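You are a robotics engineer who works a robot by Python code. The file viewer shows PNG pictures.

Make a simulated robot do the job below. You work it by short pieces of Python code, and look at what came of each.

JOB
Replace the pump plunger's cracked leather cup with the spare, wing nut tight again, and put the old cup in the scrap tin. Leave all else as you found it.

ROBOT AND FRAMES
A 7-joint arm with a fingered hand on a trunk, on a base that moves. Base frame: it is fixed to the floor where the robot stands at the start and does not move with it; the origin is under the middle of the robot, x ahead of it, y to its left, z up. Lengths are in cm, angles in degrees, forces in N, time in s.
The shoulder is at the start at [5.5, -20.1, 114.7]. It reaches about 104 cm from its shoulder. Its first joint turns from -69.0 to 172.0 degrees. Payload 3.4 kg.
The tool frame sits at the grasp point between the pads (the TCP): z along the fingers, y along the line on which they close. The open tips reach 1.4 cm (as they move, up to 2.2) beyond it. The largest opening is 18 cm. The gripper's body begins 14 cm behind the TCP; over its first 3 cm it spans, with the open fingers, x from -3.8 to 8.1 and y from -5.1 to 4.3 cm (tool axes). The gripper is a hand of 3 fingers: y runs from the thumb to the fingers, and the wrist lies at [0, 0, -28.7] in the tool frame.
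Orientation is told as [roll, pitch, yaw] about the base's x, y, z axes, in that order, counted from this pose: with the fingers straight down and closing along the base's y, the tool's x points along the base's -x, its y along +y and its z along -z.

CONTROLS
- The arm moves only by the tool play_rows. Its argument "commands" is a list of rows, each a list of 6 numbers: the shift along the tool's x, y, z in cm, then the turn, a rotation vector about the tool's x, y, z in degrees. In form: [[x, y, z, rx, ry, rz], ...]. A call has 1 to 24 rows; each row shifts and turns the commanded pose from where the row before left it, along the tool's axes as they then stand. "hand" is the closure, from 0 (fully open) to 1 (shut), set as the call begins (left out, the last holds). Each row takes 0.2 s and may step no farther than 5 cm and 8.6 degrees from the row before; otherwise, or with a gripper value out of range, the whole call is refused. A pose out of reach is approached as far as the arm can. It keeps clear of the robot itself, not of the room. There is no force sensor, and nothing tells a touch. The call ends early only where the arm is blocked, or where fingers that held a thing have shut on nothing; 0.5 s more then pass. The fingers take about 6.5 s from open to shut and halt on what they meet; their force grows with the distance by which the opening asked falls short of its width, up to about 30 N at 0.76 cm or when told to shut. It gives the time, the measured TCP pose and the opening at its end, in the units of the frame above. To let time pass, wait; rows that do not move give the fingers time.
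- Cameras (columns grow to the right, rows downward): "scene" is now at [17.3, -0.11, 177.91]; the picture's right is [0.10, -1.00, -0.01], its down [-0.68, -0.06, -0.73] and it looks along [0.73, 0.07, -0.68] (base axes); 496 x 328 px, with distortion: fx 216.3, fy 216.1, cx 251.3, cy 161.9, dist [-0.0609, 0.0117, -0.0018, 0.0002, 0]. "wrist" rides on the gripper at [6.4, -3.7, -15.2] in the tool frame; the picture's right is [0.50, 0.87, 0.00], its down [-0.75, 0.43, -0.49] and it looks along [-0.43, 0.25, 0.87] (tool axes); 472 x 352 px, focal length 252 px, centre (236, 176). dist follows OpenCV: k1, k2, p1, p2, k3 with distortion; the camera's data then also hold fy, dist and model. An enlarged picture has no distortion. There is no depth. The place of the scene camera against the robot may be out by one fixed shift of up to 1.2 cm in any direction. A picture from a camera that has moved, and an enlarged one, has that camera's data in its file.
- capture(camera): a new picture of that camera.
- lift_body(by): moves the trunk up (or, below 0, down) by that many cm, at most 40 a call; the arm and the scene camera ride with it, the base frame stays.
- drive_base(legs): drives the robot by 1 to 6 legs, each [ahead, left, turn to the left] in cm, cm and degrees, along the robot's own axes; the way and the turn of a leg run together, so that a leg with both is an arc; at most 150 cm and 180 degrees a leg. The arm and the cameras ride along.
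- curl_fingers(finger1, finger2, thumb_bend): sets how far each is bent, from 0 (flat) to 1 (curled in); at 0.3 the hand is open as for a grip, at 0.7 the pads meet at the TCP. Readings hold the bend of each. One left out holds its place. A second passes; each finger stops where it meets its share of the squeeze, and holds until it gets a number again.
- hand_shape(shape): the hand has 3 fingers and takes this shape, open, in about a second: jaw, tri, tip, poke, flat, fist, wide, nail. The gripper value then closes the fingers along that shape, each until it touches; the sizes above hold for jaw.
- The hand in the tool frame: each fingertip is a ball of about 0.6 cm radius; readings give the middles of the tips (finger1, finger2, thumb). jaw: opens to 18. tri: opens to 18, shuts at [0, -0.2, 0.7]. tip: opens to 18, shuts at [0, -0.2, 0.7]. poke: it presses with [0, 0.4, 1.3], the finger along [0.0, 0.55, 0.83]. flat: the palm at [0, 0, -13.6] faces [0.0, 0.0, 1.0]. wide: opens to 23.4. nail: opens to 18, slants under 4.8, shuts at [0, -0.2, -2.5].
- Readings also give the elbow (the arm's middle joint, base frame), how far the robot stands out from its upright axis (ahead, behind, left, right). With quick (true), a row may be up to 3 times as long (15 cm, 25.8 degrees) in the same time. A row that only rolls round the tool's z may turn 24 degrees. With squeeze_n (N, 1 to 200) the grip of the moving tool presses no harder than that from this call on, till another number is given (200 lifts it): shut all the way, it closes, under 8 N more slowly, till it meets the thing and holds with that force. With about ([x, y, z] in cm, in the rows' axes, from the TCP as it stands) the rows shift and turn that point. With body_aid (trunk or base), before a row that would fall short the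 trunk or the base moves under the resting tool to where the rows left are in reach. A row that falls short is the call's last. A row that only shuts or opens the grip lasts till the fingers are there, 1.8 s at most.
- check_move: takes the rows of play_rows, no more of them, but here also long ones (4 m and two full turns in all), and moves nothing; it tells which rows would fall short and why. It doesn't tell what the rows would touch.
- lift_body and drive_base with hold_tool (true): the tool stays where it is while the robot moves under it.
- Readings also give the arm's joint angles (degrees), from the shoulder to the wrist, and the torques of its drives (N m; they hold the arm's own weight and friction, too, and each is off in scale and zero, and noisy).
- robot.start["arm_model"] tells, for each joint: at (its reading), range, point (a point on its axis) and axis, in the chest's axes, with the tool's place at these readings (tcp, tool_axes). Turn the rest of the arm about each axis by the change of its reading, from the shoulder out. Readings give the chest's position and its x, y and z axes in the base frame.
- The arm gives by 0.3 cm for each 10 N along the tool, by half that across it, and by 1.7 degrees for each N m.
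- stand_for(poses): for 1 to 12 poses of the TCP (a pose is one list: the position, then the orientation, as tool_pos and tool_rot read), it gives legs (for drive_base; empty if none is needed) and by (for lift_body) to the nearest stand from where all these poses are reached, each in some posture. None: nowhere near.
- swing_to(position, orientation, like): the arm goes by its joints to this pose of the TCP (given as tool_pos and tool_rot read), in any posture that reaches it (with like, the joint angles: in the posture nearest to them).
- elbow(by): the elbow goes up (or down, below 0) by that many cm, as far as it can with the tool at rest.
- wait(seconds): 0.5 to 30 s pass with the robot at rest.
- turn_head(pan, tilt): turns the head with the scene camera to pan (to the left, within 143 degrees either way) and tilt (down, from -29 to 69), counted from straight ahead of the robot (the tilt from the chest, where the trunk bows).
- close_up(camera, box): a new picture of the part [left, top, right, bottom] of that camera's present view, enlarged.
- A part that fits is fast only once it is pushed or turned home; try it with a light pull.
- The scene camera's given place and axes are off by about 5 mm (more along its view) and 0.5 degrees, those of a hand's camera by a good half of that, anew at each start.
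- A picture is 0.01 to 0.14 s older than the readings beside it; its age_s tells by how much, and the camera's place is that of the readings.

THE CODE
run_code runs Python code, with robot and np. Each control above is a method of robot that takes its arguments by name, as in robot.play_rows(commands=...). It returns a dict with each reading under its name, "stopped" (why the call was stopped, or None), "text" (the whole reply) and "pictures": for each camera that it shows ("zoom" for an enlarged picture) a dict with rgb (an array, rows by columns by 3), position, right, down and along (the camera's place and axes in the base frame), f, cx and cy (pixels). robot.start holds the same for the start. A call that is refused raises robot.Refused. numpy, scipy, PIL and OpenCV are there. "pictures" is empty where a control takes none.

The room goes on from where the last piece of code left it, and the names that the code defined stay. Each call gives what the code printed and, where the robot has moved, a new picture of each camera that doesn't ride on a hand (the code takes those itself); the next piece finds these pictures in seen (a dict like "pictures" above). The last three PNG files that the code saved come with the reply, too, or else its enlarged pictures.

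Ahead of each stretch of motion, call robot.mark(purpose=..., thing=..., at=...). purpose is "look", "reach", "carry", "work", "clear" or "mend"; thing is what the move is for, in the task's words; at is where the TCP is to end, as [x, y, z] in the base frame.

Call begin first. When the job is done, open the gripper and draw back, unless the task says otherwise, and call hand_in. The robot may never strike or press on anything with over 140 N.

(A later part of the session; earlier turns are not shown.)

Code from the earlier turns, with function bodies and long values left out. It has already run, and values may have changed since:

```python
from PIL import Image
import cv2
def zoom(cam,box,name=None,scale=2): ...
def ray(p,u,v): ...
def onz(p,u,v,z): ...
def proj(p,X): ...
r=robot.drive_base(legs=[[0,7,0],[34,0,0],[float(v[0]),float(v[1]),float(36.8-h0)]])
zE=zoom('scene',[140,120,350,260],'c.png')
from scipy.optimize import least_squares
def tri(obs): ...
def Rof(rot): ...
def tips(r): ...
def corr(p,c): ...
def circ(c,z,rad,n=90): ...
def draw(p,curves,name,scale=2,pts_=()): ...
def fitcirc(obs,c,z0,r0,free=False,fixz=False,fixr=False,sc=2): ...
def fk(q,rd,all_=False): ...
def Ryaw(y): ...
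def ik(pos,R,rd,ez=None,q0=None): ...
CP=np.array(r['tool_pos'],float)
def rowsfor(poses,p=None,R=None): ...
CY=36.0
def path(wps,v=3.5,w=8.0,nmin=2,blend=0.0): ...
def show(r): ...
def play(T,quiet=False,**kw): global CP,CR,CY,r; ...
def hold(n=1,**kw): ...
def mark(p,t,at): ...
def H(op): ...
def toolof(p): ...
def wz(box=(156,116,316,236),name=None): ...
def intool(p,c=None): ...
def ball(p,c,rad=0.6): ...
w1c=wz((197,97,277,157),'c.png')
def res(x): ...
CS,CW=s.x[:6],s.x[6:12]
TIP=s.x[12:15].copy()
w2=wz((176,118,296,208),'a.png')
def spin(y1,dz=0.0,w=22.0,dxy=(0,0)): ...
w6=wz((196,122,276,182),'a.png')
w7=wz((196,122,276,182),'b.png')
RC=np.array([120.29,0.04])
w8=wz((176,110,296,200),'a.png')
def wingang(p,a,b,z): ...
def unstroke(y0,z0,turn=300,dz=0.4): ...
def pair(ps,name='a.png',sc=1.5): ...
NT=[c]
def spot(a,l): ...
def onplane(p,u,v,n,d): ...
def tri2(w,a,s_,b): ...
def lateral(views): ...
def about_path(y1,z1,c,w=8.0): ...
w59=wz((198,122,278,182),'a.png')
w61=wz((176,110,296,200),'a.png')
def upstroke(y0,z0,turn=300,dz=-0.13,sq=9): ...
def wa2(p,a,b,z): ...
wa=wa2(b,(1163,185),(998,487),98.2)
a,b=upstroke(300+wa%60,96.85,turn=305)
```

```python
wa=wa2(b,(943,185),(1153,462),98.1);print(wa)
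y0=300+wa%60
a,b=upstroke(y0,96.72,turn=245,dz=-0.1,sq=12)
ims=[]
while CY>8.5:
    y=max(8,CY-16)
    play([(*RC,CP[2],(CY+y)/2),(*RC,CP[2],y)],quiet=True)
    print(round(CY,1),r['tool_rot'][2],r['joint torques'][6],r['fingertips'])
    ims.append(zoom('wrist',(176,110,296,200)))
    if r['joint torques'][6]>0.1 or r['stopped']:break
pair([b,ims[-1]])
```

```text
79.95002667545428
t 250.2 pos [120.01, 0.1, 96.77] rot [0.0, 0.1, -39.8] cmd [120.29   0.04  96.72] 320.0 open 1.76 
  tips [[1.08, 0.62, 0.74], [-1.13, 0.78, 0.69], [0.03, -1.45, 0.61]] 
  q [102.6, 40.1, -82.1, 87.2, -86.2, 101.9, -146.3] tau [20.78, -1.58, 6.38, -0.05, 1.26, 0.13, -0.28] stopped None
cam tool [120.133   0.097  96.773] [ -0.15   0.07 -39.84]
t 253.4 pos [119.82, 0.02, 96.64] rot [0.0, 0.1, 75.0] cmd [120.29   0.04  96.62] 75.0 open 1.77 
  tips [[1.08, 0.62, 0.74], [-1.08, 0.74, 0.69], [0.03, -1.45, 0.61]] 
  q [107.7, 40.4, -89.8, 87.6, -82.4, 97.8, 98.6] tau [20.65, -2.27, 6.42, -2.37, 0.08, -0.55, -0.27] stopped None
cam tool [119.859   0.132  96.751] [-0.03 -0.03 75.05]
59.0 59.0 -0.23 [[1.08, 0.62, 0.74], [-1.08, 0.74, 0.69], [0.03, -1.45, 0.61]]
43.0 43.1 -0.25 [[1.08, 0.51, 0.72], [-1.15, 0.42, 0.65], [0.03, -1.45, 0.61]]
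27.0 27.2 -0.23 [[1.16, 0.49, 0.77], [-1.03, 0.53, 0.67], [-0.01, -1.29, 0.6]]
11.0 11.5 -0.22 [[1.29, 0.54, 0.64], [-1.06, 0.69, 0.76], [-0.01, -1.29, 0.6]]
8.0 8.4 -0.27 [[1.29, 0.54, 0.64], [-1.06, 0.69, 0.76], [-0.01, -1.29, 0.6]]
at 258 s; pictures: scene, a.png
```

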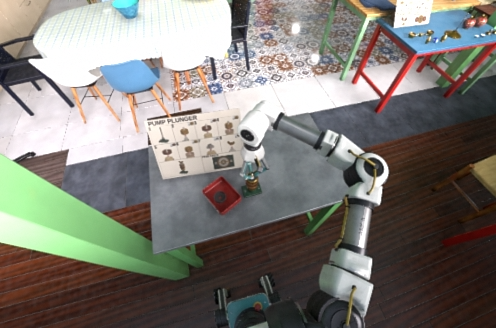

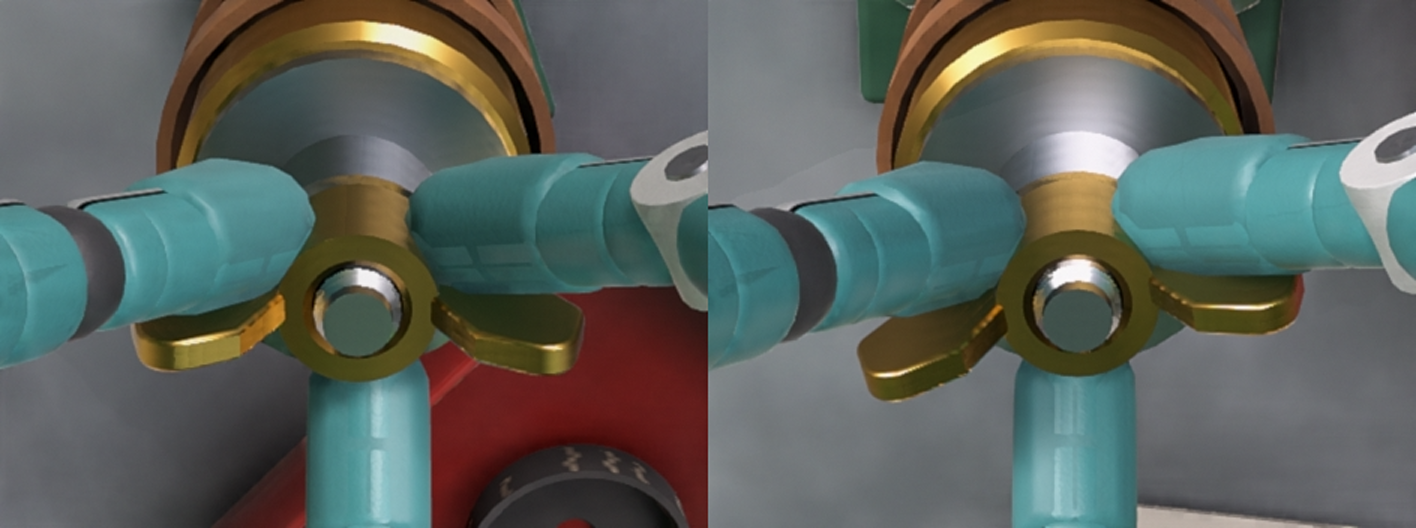

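```python
c=wz((198,122,278,182),'b.png')
wa=wa2(ims[-1],(900,385),(1258,320),98.0);print(wa)
mark('work','wing nut',[*RC,96.75])
hold(1,hand=H(6.1),quiet=True)
play(spin(120+wa%60),quiet=True)
w70=wz((176,110,296,200),'a.png')
```

```text
cam tool [120.209   0.048  96.757] [ 0.12 -0.16  8.29]
139.85823573677655
cam tool [120.089   0.213  96.737] [ -0.05   0.   140.09]
at 262 s; pictures: scene, b.png, a.png
```

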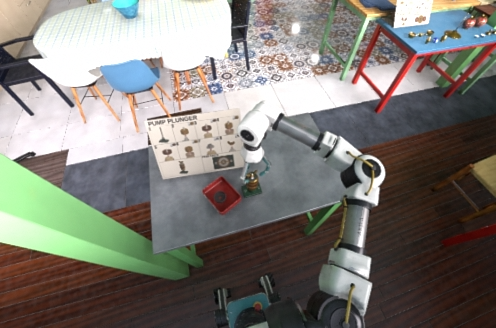

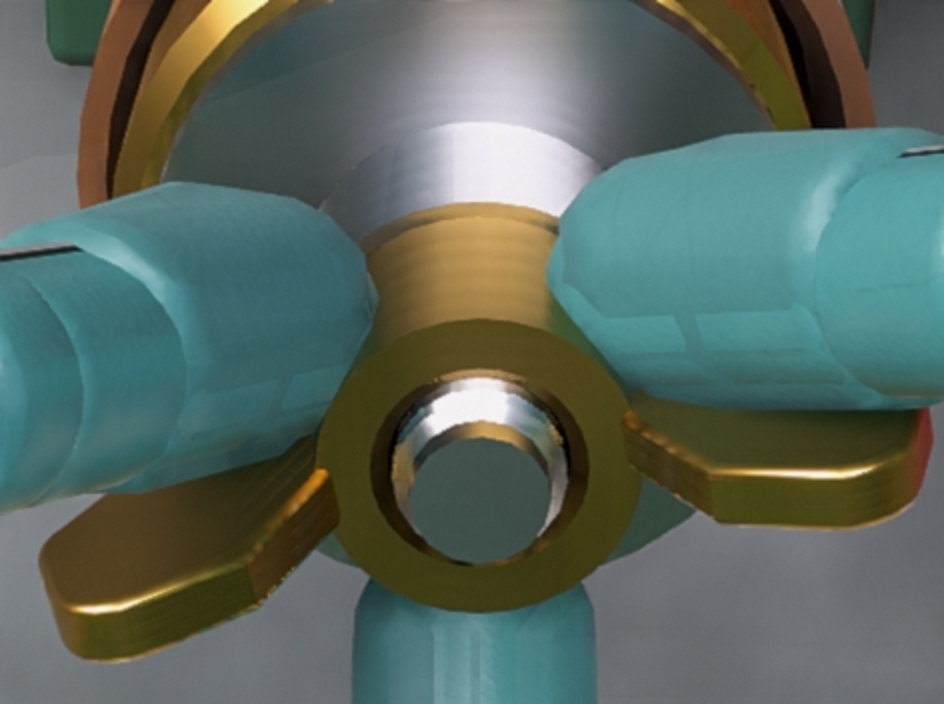

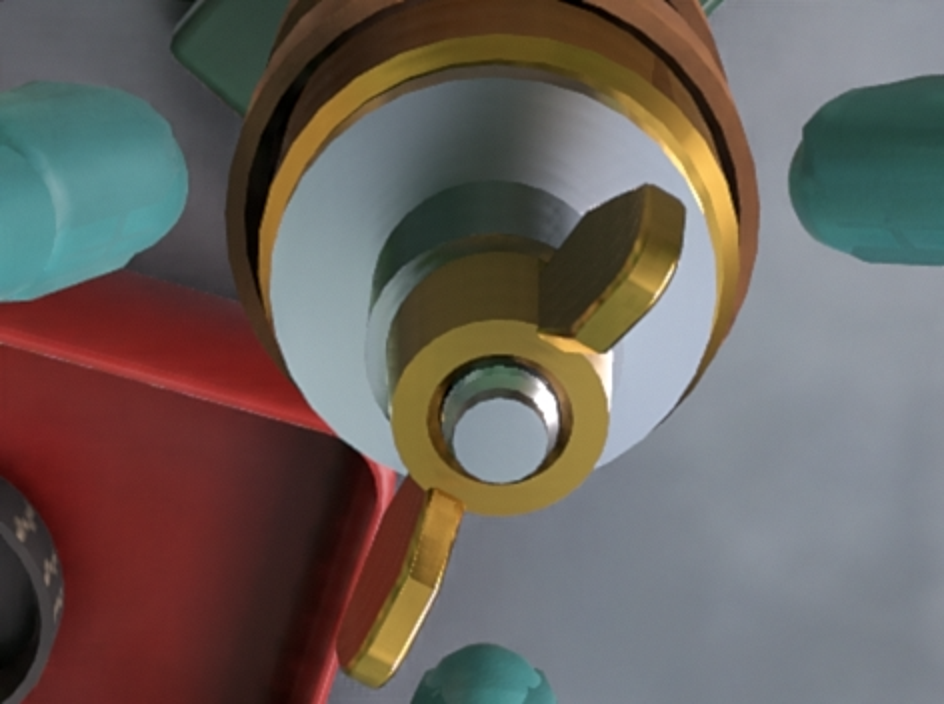

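```python
print(wingang(w70,(648,258),(388,640),97.97))
mark('work','wing nut',[*RC,96.75])
hold(1,hand=1.0,squeeze_n=22)
ims=[zoom('wrist',(176,110,296,200))]
for k in range(6):
    play([(*RC,CP[2],CY-8)],quiet=True)
    print(round(CY,1),r['tool_rot'][2],r['joint torques'][6],r['fingertips'])
    ims.append(zoom('wrist',(176,110,296,200)))
    if r['joint torques'][6]>0.15 or r['stopped']:break
pair(ims[-3:-1],'a.png');Image.fromarray(cv2.resize(ims[-1]['rgb'],None,fx=2,fy=2,interpolation=cv2.INTER_CUBIC)).save('b.png')
```

```text
139.35704383919426
t 265.1 pos [120.17, -0.01, 96.65] rot [-0.2, 0.0, 139.8] cmd [120.29   0.04  96.62] 139.9 open 1.69 
  tips [[1.02, 0.69, 0.72], [-1.14, 0.73, 0.7], [0.03, -1.2, 0.6]] 
  q [106.2, 40.5, -87.6, 87.6, -83.6, 98.7, 33.8] tau [20.31, -3.39, 6.59, -0.43, 1.54, -0.12, -0.31] stopped None
131.9 132.3 -0.28 [[1.13, 0.5, 0.69], [-1.12, 0.81, 0.72], [0.03, -1.2, 0.6]]
123.9 124.4 -0.28 [[1.18, 0.53, 0.64], [-1.03, 0.9, 0.59], [0.03, -1.2, 0.6]]
115.9 116.3 -0.19 [[1.18, 0.53, 0.64], [-0.91, 1.0, 0.58], [0.0, -1.08, 0.41]]
107.9 108.3 -0.14 [[1.15, 0.53, 0.65], [-1.0, 0.88, 0.63], [-0.03, -1.16, 0.57]]
99.9 100.7 -0.06 [[1.06, 0.49, 0.62], [-0.95, 1.02, 0.58], [-0.03, -1.16, 0.57]]
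91.9 92.6 -0.18 [[-1.74, 1.6, -0.15], [-0.82, 0.43, 0.43], [0.03, -1.64, 0.71]]
at 270 s; pictures: scene, a.png, b.png
```

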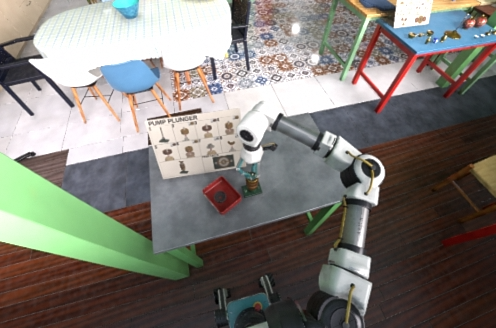

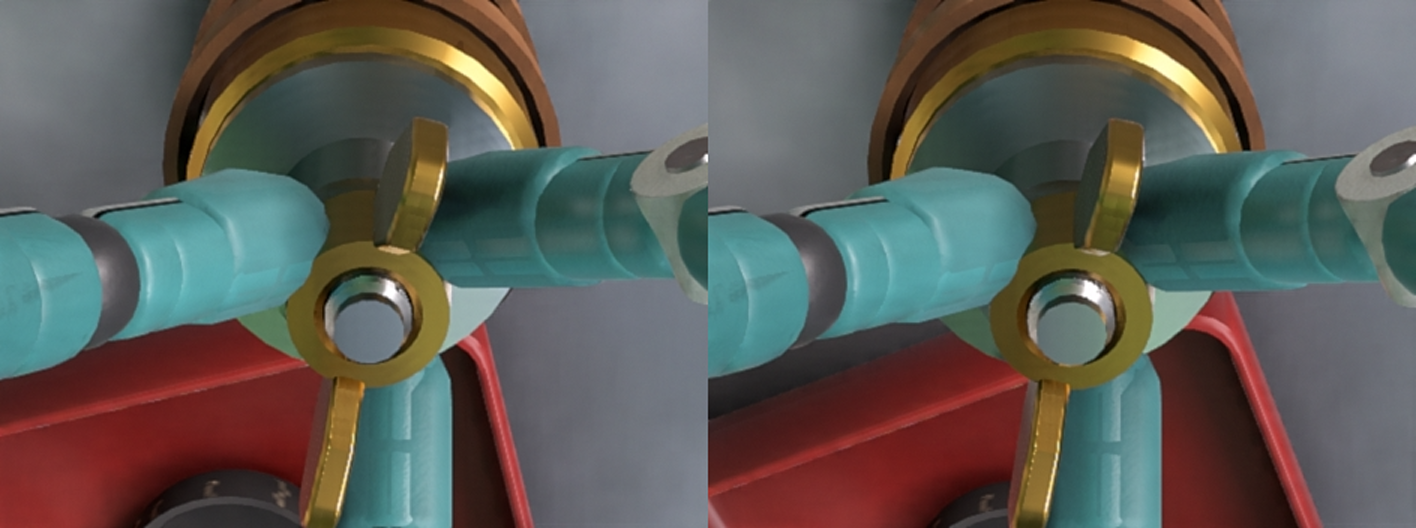

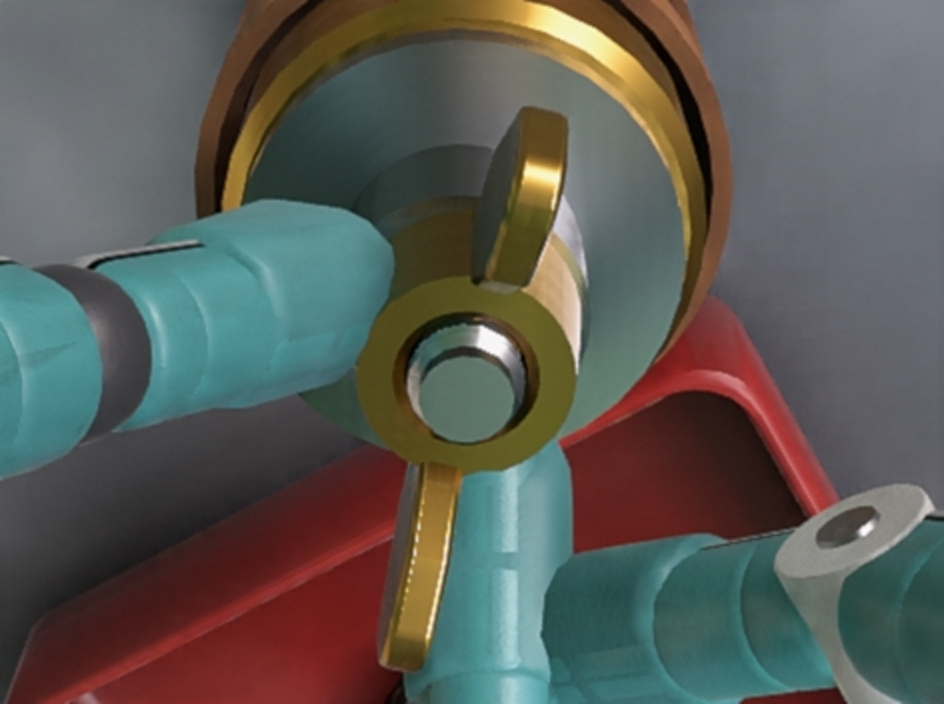

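```python
print(wingang(ims[-1],(540,185),(415,625),97.97))
mark('mend','wing nut',[*RC,96.8])
hold(1,hand=H(6.1))
w71=wz((176,110,296,200),'a.png')
```

```text
108.27197533072604
t 271.8 pos [119.9, -0.06, 96.6] rot [0.2, 0.1, 92.0] cmd [120.29   0.04  96.62] 91.9 open 6.13 
  tips [[3.16, 1.88, 0.72], [-3.24, 1.9, 0.67], [0.01, -3.69, 0.68]] 
  q [106.5, 40.4, -88.1, 87.3, -83.1, 98.6, 81.3] tau [20.58, -2.84, 6.25, -0.82, 1.03, 0.05, -0.26] stopped None
cam tool [119.985   0.138  96.769] [ 0.23  0.06 92.27]
at 272 s; pictures: scene, a.png
```

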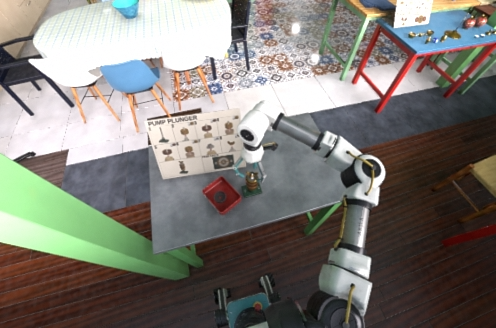

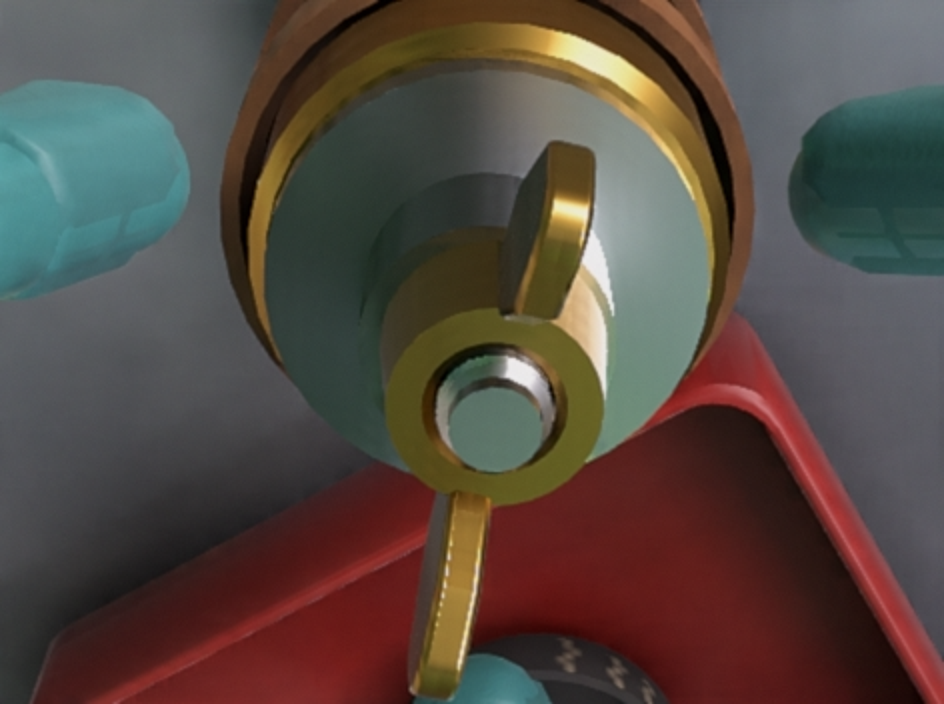

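```python
wa=wingang(w71,(568,218),(445,655),97.97);print(wa)
mark('work','wing nut',[*RC,96.8])
play(spin(wa+120+1,dz=0.08),quiet=True)
hold(1,hand=1.0,squeeze_n=12)
ims=[zoom('wrist',(176,110,296,200))]
for k in range(5):
    play([(*RC,CP[2],CY-7)],quiet=True)
    print(round(CY,1),r['tool_rot'][2]%360,r['joint torques'],r['fingertips'])
    ims.append(zoom('wrist',(176,110,296,200)))
    if r['joint torques'][6]>0.12 or r['stopped']:break
def grid(ps,name):
    ps=list(ps)+[ps[-1]]*(-len(ps)%3)
    Image.fromarray(np.concatenate([np.concatenate([p['rgb'] for p in ps[i:i+3]],1) for i in range(0,len(ps),3)],0)).save(name)
grid(ims,'a.png');Image.fromarray(cv2.resize(ims[-1]['rgb'],None,fx=2,fy=2,interpolation=cv2.INTER_CUBIC)).save('b.png')
```

```text
108.59129229954863
t 276.3 pos [119.95, 0.06, 96.74] rot [0.0, -0.2, -130.2] cmd [120.29   0.04  96.7 ] 229.6 open 1.53 
  tips [[1.26, 0.68, 0.71], [-1.12, 0.74, 0.67], [0.01, -1.32, 0.66]] 
  q [104.4, 40.2, -84.7, 87.3, -84.8, 100.6, -55.9] tau [20.27, -2.19, 6.57, -1.04, 0.61, -0.06, -0.29] stopped None
222.6 223.2 [20.72, -2.48, 6.4, -1.81, 0.16, -0.38, -0.2] [[1.32, 0.44, 0.71], [-1.13, 0.75, 0.74], [0.02, -1.19, 0.75]]
215.6 216.2 [20.98, -2.08, 6.9, -2.74, -0.16, -0.57, -0.14] [[1.44, 0.51, 0.64], [-0.97, 0.77, 0.68], [-0.03, -1.12, 0.61]]
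208.6 209.3 [20.84, -2.32, 6.54, -2.7, -0.48, -0.7, -0.15] [[1.21, 0.94, 0.68], [-1.04, 0.79, 0.68], [-0.03, -1.12, 0.61]]
201.6 202.4 [21.46, -0.37, 6.4, -2.91, -1.51, -0.44, -0.15] [[1.32, 0.78, 0.79], [-1.09, 0.07, 0.61], [-0.03, -1.13, 0.58]]
194.6 195.1 [21.73, 0.66, 6.22, -3.87, -2.51, -0.25, -0.16] [[1.52, 0.69, 0.72], [-0.92, 0.44, 0.54], [-0.03, -1.13, 0.58]]
at 281 s; pictures: scene, a.png, b.png
```

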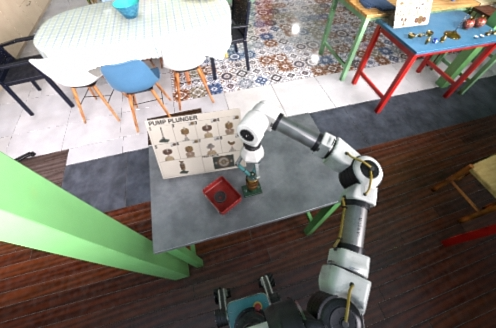

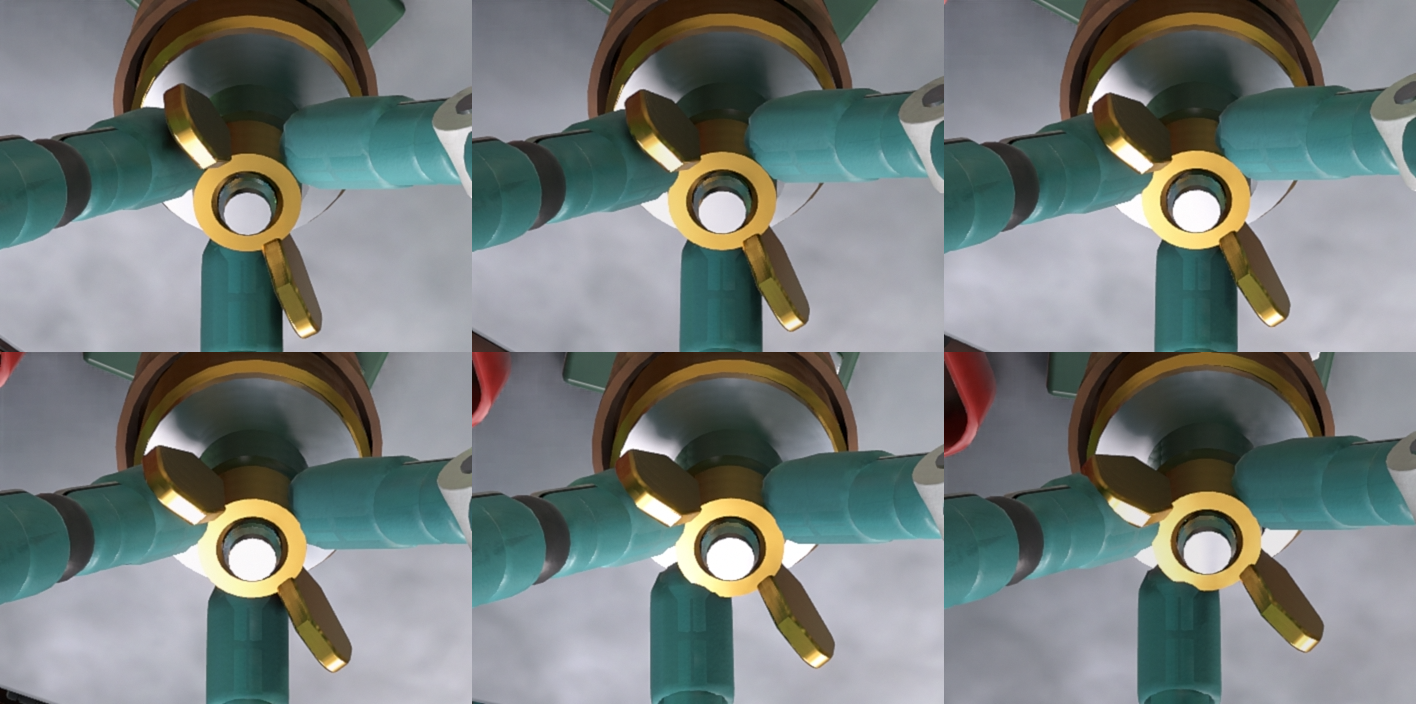

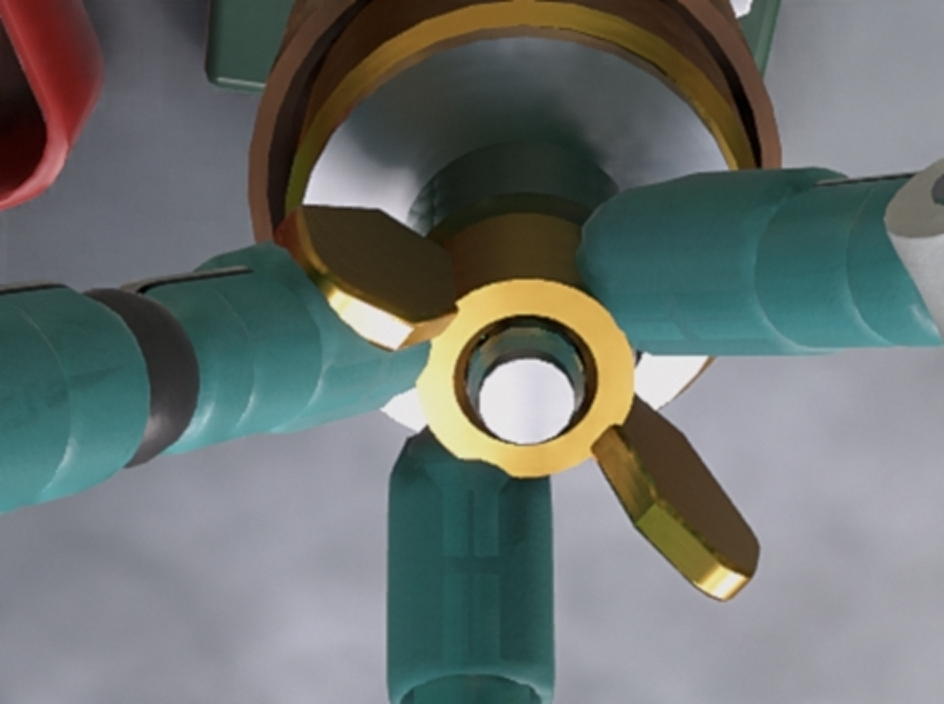

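```python
from scipy.ndimage import map_coordinates,gaussian_filter
print(wingang(ims[-1],(315,280),(700,562),97.95))
c2=wz((203,119,283,179),'a.png')
def edgepts(p,cur,win=3.0):
    im=gaussian_filter(p['rgb'].astype(float),(0.6,0.6,0))
    q=proj(p,cur);t=np.gradient(q,axis=0);t/=np.linalg.norm(t,axis=1)[:,None];n=np.stack([t[:,1],-t[:,0]],1)
    s=np.arange(-win,win+.01,0.1);out=[]
    for a,b in zip(q,n):
        P=a+np.outer(s,b);v=np.stack([map_coordinates(im[...,k],[P[:,1],P[:,0]],order=1) for k in range(3)],1)
        g=np.linalg.norm(np.gradient(gaussian_filter(v,(5,0),mode='nearest'),axis=0),axis=1);i=g.argmax()
        if 4<i<len(s)-5 and g[i]>1.2: out.append(P[i])
    return np.array(out)
def nutz(p,tip,znut):
    W=corr(p,CW);c=onz(W,tip[0]/2,tip[1]/2,TIP[2])[:2];x=np.r_[c,0.39,znut,0.943]
    for win in (3.0,2.0):
        e1=edgepts(W,circ(x[:2],TIP[2],x[2],120),win);e2=edgepts(W,circ(x[:2],x[3],x[4],200),win)
        def rs(x):
            return np.r_[[np.linalg.norm(onz(W,u,v,TIP[2])[:2]-x[:2])-x[2] for u,v in e1],[np.linalg.norm(onz(W,u,v,x[3])[:2]-x[:2])-x[4] for u,v in e2]]
        x=least_squares(rs,x,loss='cauchy',f_scale=0.004).x
    return x[3]-TIP[2],x[2],x[4],len(e1),len(e2)
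for n,p,tip,ang in [('w1c',w1c,(475.5,508),0),('w2',w2,(493,337),0),('w6',w6,(466,455),325),('w7',w7,(517,468),325),('w8',w8,(495,418),326),('NT0',NT[0],(457,454),1216),
      ('w59',w59,(542,479),1467),('c',c,(480,501),13),('w70',w70,(500,441),13),('w71',w71,(496,430),-18),('now',ims[-1],(526,401),-30)]:
    z,r1_,r2_,n1,n2=nutz(p,tip,96.66+ang/360*0.15)
    print(n,ang,round(z,4),'reduced',round(z-ang/360*0.15,4),round(r1_,3),round(r2_,3),n1,n2)
```

```text
95.9617683451025
cam tool [119.643   0.208  96.919] [   0.13   -0.35 -164.8 ]
w1c 0 -0.3951 reduced -0.3951 0.4 0.944 110 103
w2 0 -0.3972 reduced -0.3972 0.4 0.944 111 133
w6 325 -0.2553 reduced -0.3907 0.399 0.945 103 148
w7 325 -0.2524 reduced -0.3878 0.397 0.943 109 166
w8 326 -0.2502 reduced -0.3861 0.398 0.942 99 132
NT0 1216 0.1176 reduced -0.3891 0.402 0.946 120 134
w59 1467 0.2122 reduced -0.399 0.403 0.946 120 149
c 13 -0.393 reduced -0.3984 0.398 0.944 108 146
w70 13 -0.3942 reduced -0.3997 0.401 0.945 117 192
w71 -18 -0.3902 reduced -0.3827 0.4 0.948 114 158
now -30 -0.4045 reduced -0.392 0.403 0.95 120 156
at 281 s; pictures: a.png
```

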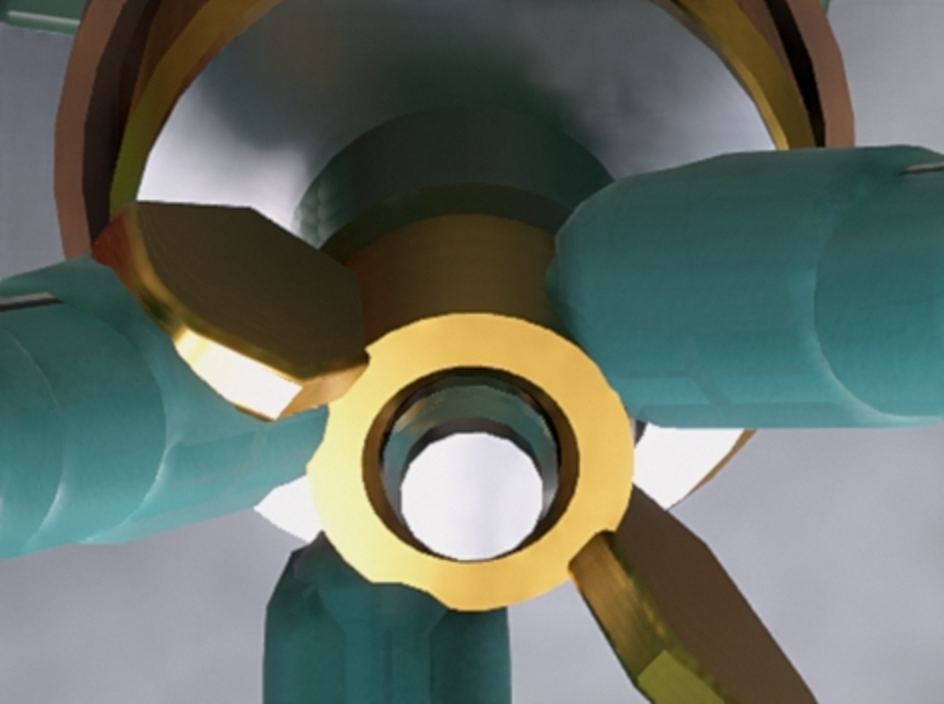

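```python
mark('work','wing nut',[*RC,96.8])
ims=[zoom('wrist',(176,110,296,200))]
for k in range(5):
    play([(*RC,CP[2],CY-8.5)],quiet=True)
    print(round(CY,1),round(r['tool_rot'][2]%360,1),r['tool_pos'],r['joint torques'],r['fingertips'])
    ims.append(zoom('wrist',(176,110,296,200)))
    tq=r['joint torques'];F=np.hypot(tq[4]-.95,tq[5]+.05)/.287
    if tq[6]>0.10 or F>24 or r['stopped'] or r['fingertips'][0][0]<0:break
grid(ims,'a.png');Image.fromarray(cv2.resize(ims[-1]['rgb'],None,fx=2,fy=2,interpolation=cv2.INTER_CUBIC)).save('b.png')
```

```text
186.1 187.0 [119.49, 0.2, 96.72] [21.7, 1.91, 5.78, -4.98, -3.43, 0.02, -0.11] [[1.67, 0.57, 0.78], [-0.83, 0.54, 0.56], [0.01, -1.02, 0.58]]
177.6 178.8 [119.58, 0.18, 96.79] [21.5, 2.3, 5.26, -5.33, -3.58, 0.38, -0.06] [[1.67, 0.57, 0.78], [-0.74, 0.49, 0.6], [0.01, -1.02, 0.58]]
169.1 170.2 [119.52, 0.33, 96.92] [21.01, 1.85, 5.07, -4.65, -2.94, 0.86, -0.07] [[1.73, 0.77, 0.73], [-0.79, 0.53, 0.55], [0.01, -1.02, 0.58]]
160.6 161.6 [119.57, 0.42, 96.81] [20.59, 2.78, 4.38, -4.28, -2.85, 1.02, -0.02] [[1.73, 0.77, 0.73], [-0.66, 0.57, 0.56], [0.01, -1.02, 0.58]]
152.1 153.6 [119.4, 0.51, 96.78] [21.47, 3.5, 4.58, -5.65, -3.31, 1.63, 0.12] [[1.86, 0.6, 0.69], [-0.49, 0.69, 0.67], [0.01, -1.02, 0.58]]
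at 285 s; pictures: scene, a.png, b.png
```

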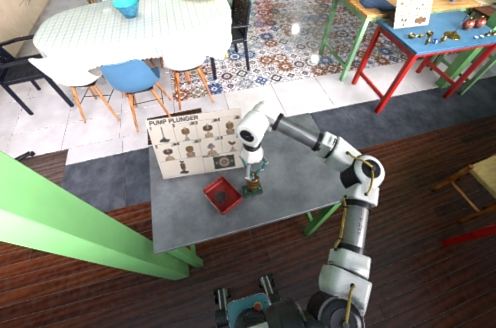

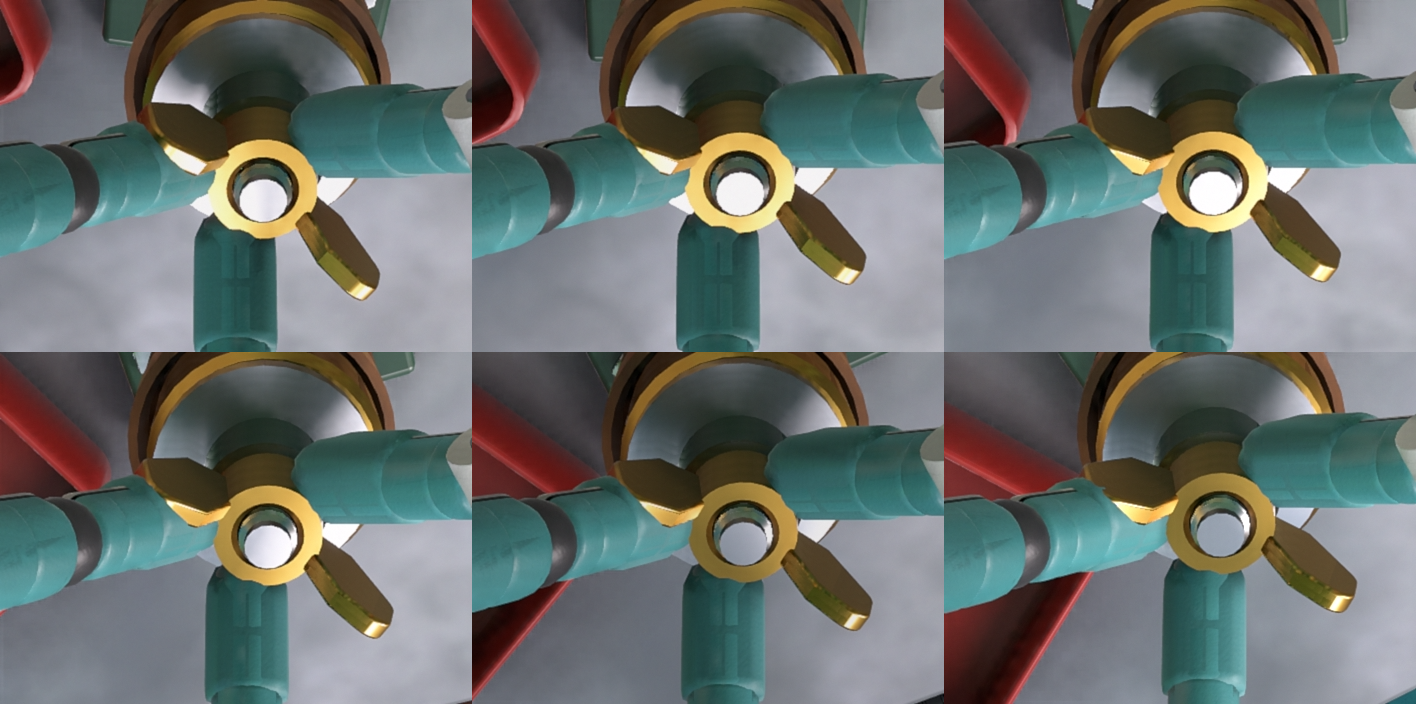

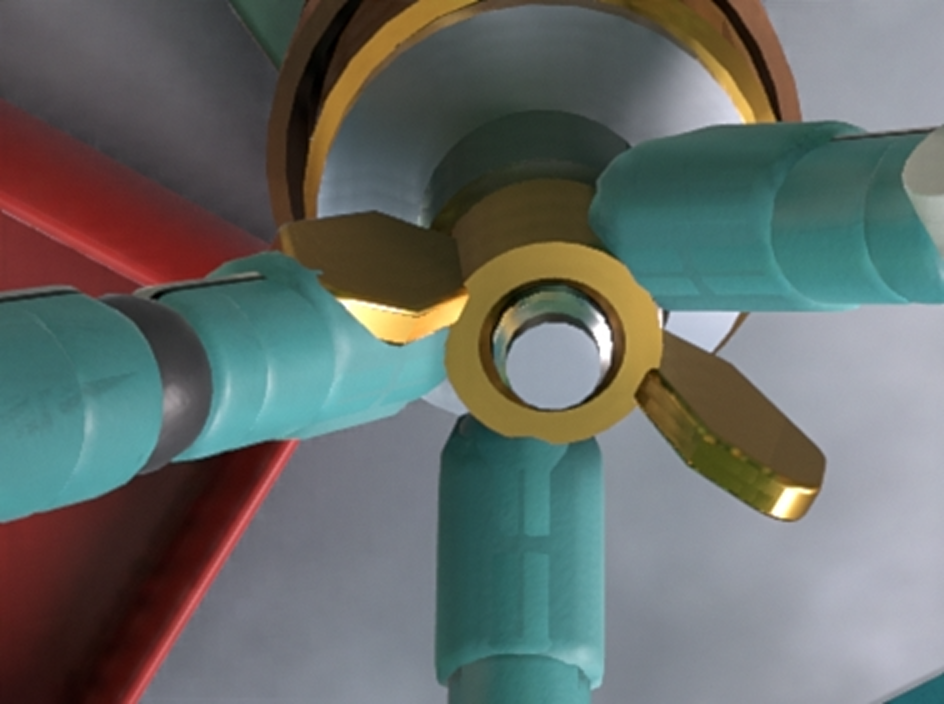

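```python
print(wingang(ims[-1],(325,275),(760,492),97.95))
mark('work','wing nut',[*RC,96.8])
play([(*RC,CP[2],CY-6)])
w80=zoom('wrist',(176,110,296,200))
mark('clear','wing nut',[*RC,103])
hold(1,hand=H(7.5))
w81=wz((176,110,296,200));pair([w80,w81],'a.png')
w82=wz((198,122,278,182),'b.png')
```

```text
65.03138305144063
t 285.7 pos [119.44, 0.58, 96.82] rot [0.1, 0.0, 147.7] cmd [120.29   0.04  96.7 ] 146.1 open 1.42 
  tips [[2.03, 0.57, 0.66], [-0.5, 0.61, 0.6], [0.01, -1.02, 0.58]] 
  q [105.8, 40.3, -86.7, 87.6, -83.6, 99.3, 26.3] tau [21.43, 4.47, 4.15, -6.05, -3.69, 2.03, 0.17] stopped None
t 288.4 pos [120.07, -0.06, 96.74] rot [-0.1, 0.0, 146.3] cmd [120.29   0.04  96.7 ] 146.1 open 7.52 
  tips [[3.91, 2.27, 0.8], [-3.79, 2.16, 0.71], [0.0, -4.53, 0.8]] 
  q [105.9, 40.4, -86.8, 87.3, -83.7, 99.4, 27.4] tau [20.62, -2.71, 6.3, -0.7, 1.01, 0.03, -0.28] stopped None
cam tool [120.056   0.225  96.86 ] [  0.03  -0.07 146.27]
cam tool [120.056   0.225  96.86 ] [  0.03  -0.07 146.27]
at 288 s; pictures: scene, a.png, b.png
```

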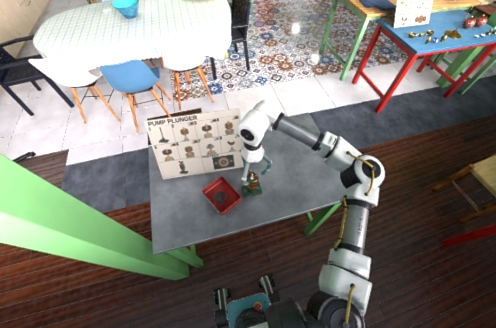

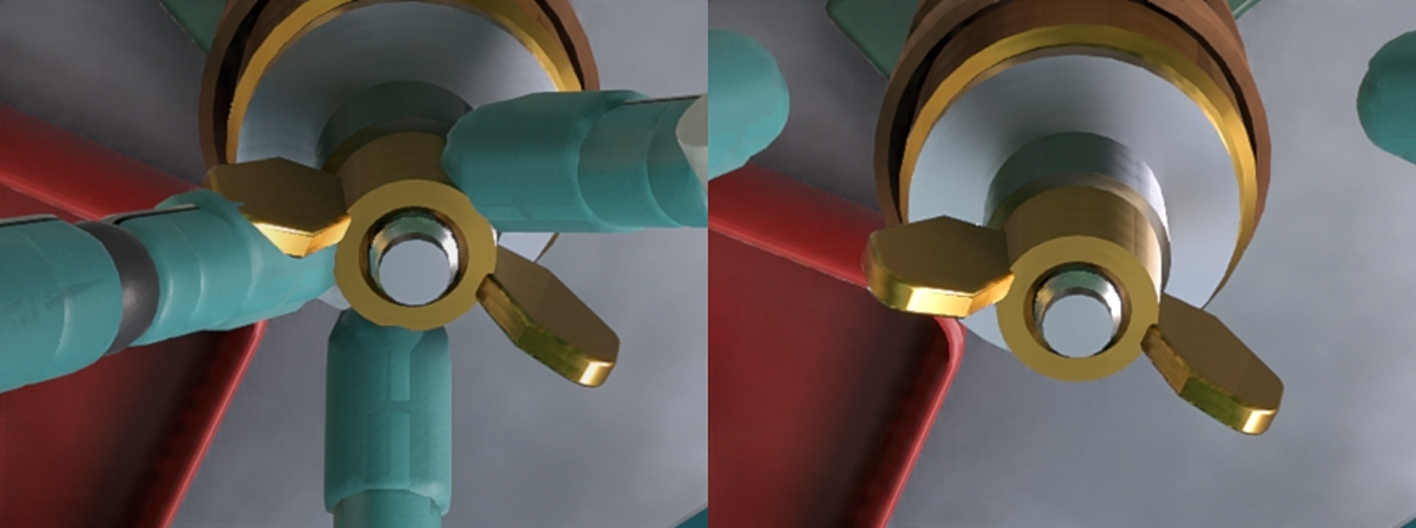

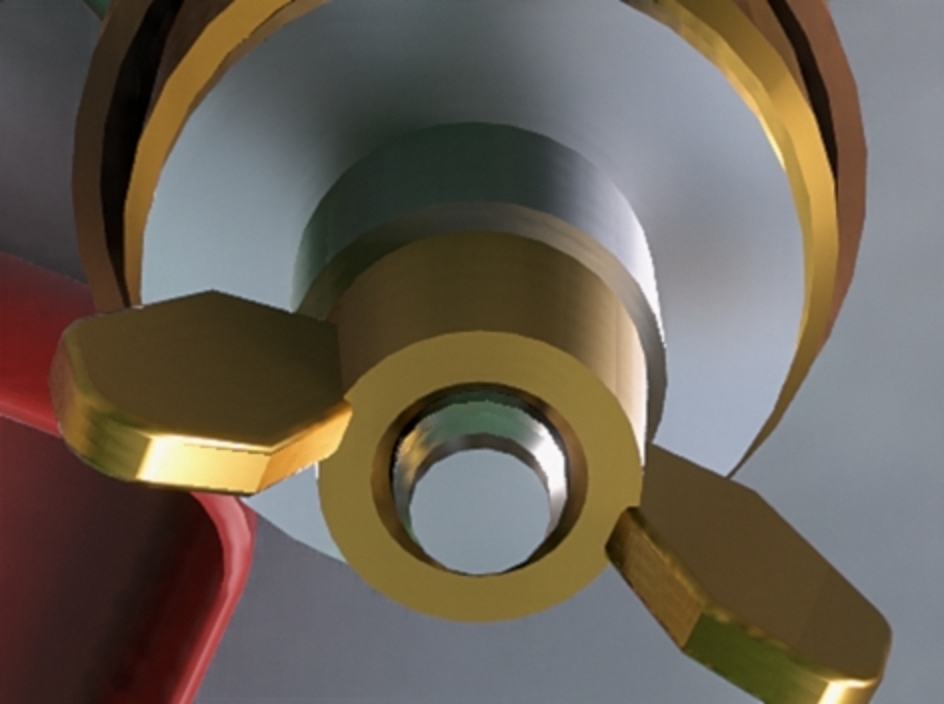

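```python
print(wingang(w82,(150,462),(800,688),97.95),nutz(w82,(481,512),96.64))
END=(121.0,-24.0,103.0)
mark('clear','pump plunger',END)
play(path([(*RC,103.0,CY),(*END,CY)],v=2.4,blend=2),hand=0.0)
hold(1,hand=0.0)
f1=zoom('scene',[232,164,284,200],'a.png')
f2=zoom('scene',[140,120,350,260]);pair([zE,f2],'b.png',1.4)
```

```text
64.68142649313778 (np.float64(-0.40739352048119315), np.float64(0.3991278119922568), np.float64(0.9424128880621758), 119, 179)
t 291.8 pos [120.73, -24.09, 102.96] rot [-0.1, -0.1, 146.3] cmd [121. -24. 103.] 146.1 open 17.95 
  tips [[8.3, 4.89, 0.69], [-8.3, 4.86, 0.62], [0.1, -9.61, 0.71]] 
  q [111.2, 73.1, -80.6, 106.0, -79.3, 111.1, 15.0] tau [13.0, -4.87, 5.47, -1.61, 0.93, 0.05, -0.26] stopped None
t 292.2 pos [120.77, -24.09, 102.92] rot [-0.1, 0.0, 146.3] cmd [121. -24. 103.] 146.1 open 17.95 
  tips [[8.3, 4.89, 0.69], [-8.4, 4.82, 0.71], [0.1, -9.61, 0.71]] 
  q [111.2, 73.1, -80.6, 106.0, -79.3, 111.1, 15.0] tau [12.32, -5.08, 5.42, -1.84, 0.88, -0.02, -0.28] stopped None
at 292 s; pictures: scene, a.png, b.png
```

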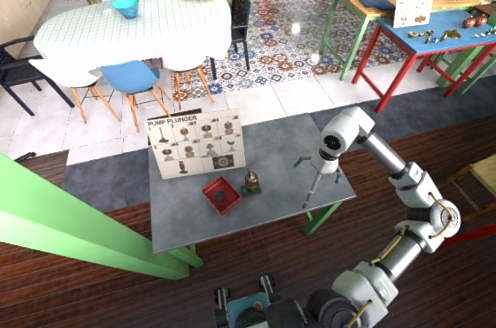

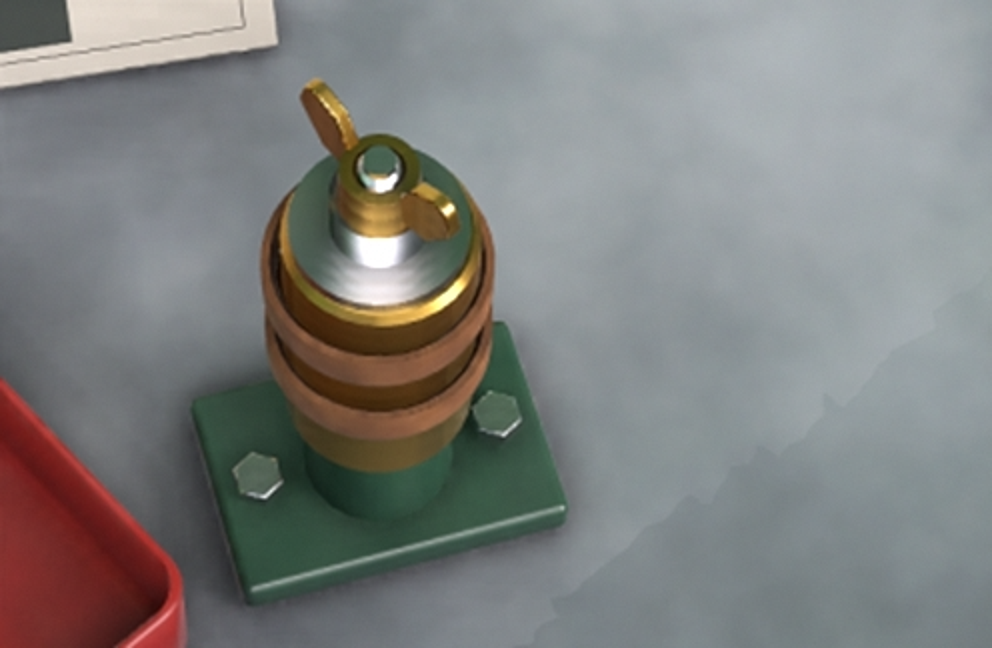

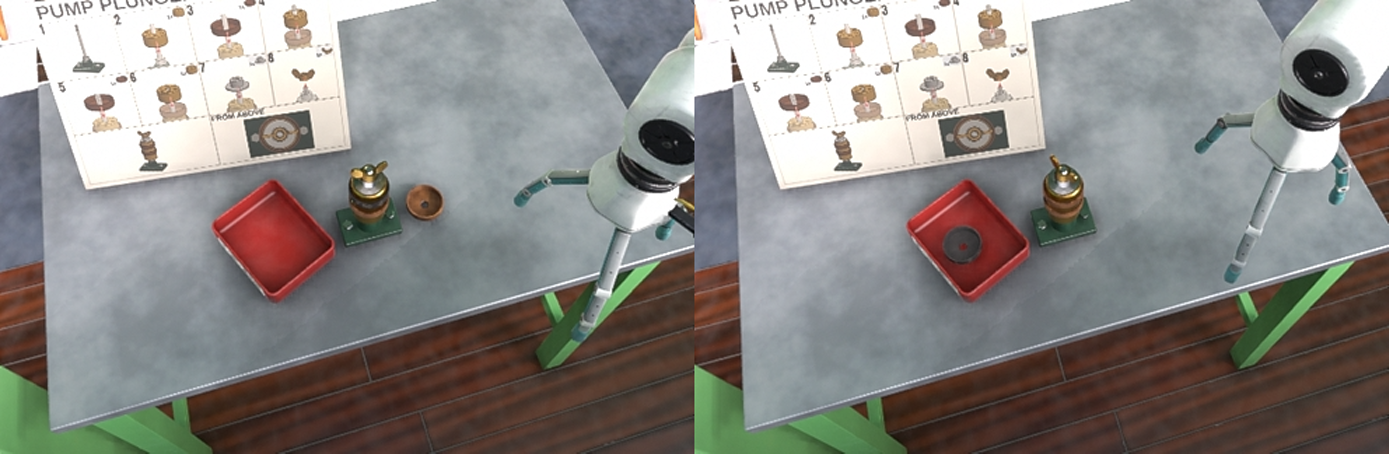

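Request:
hand_in()

```text
Handed in.
```

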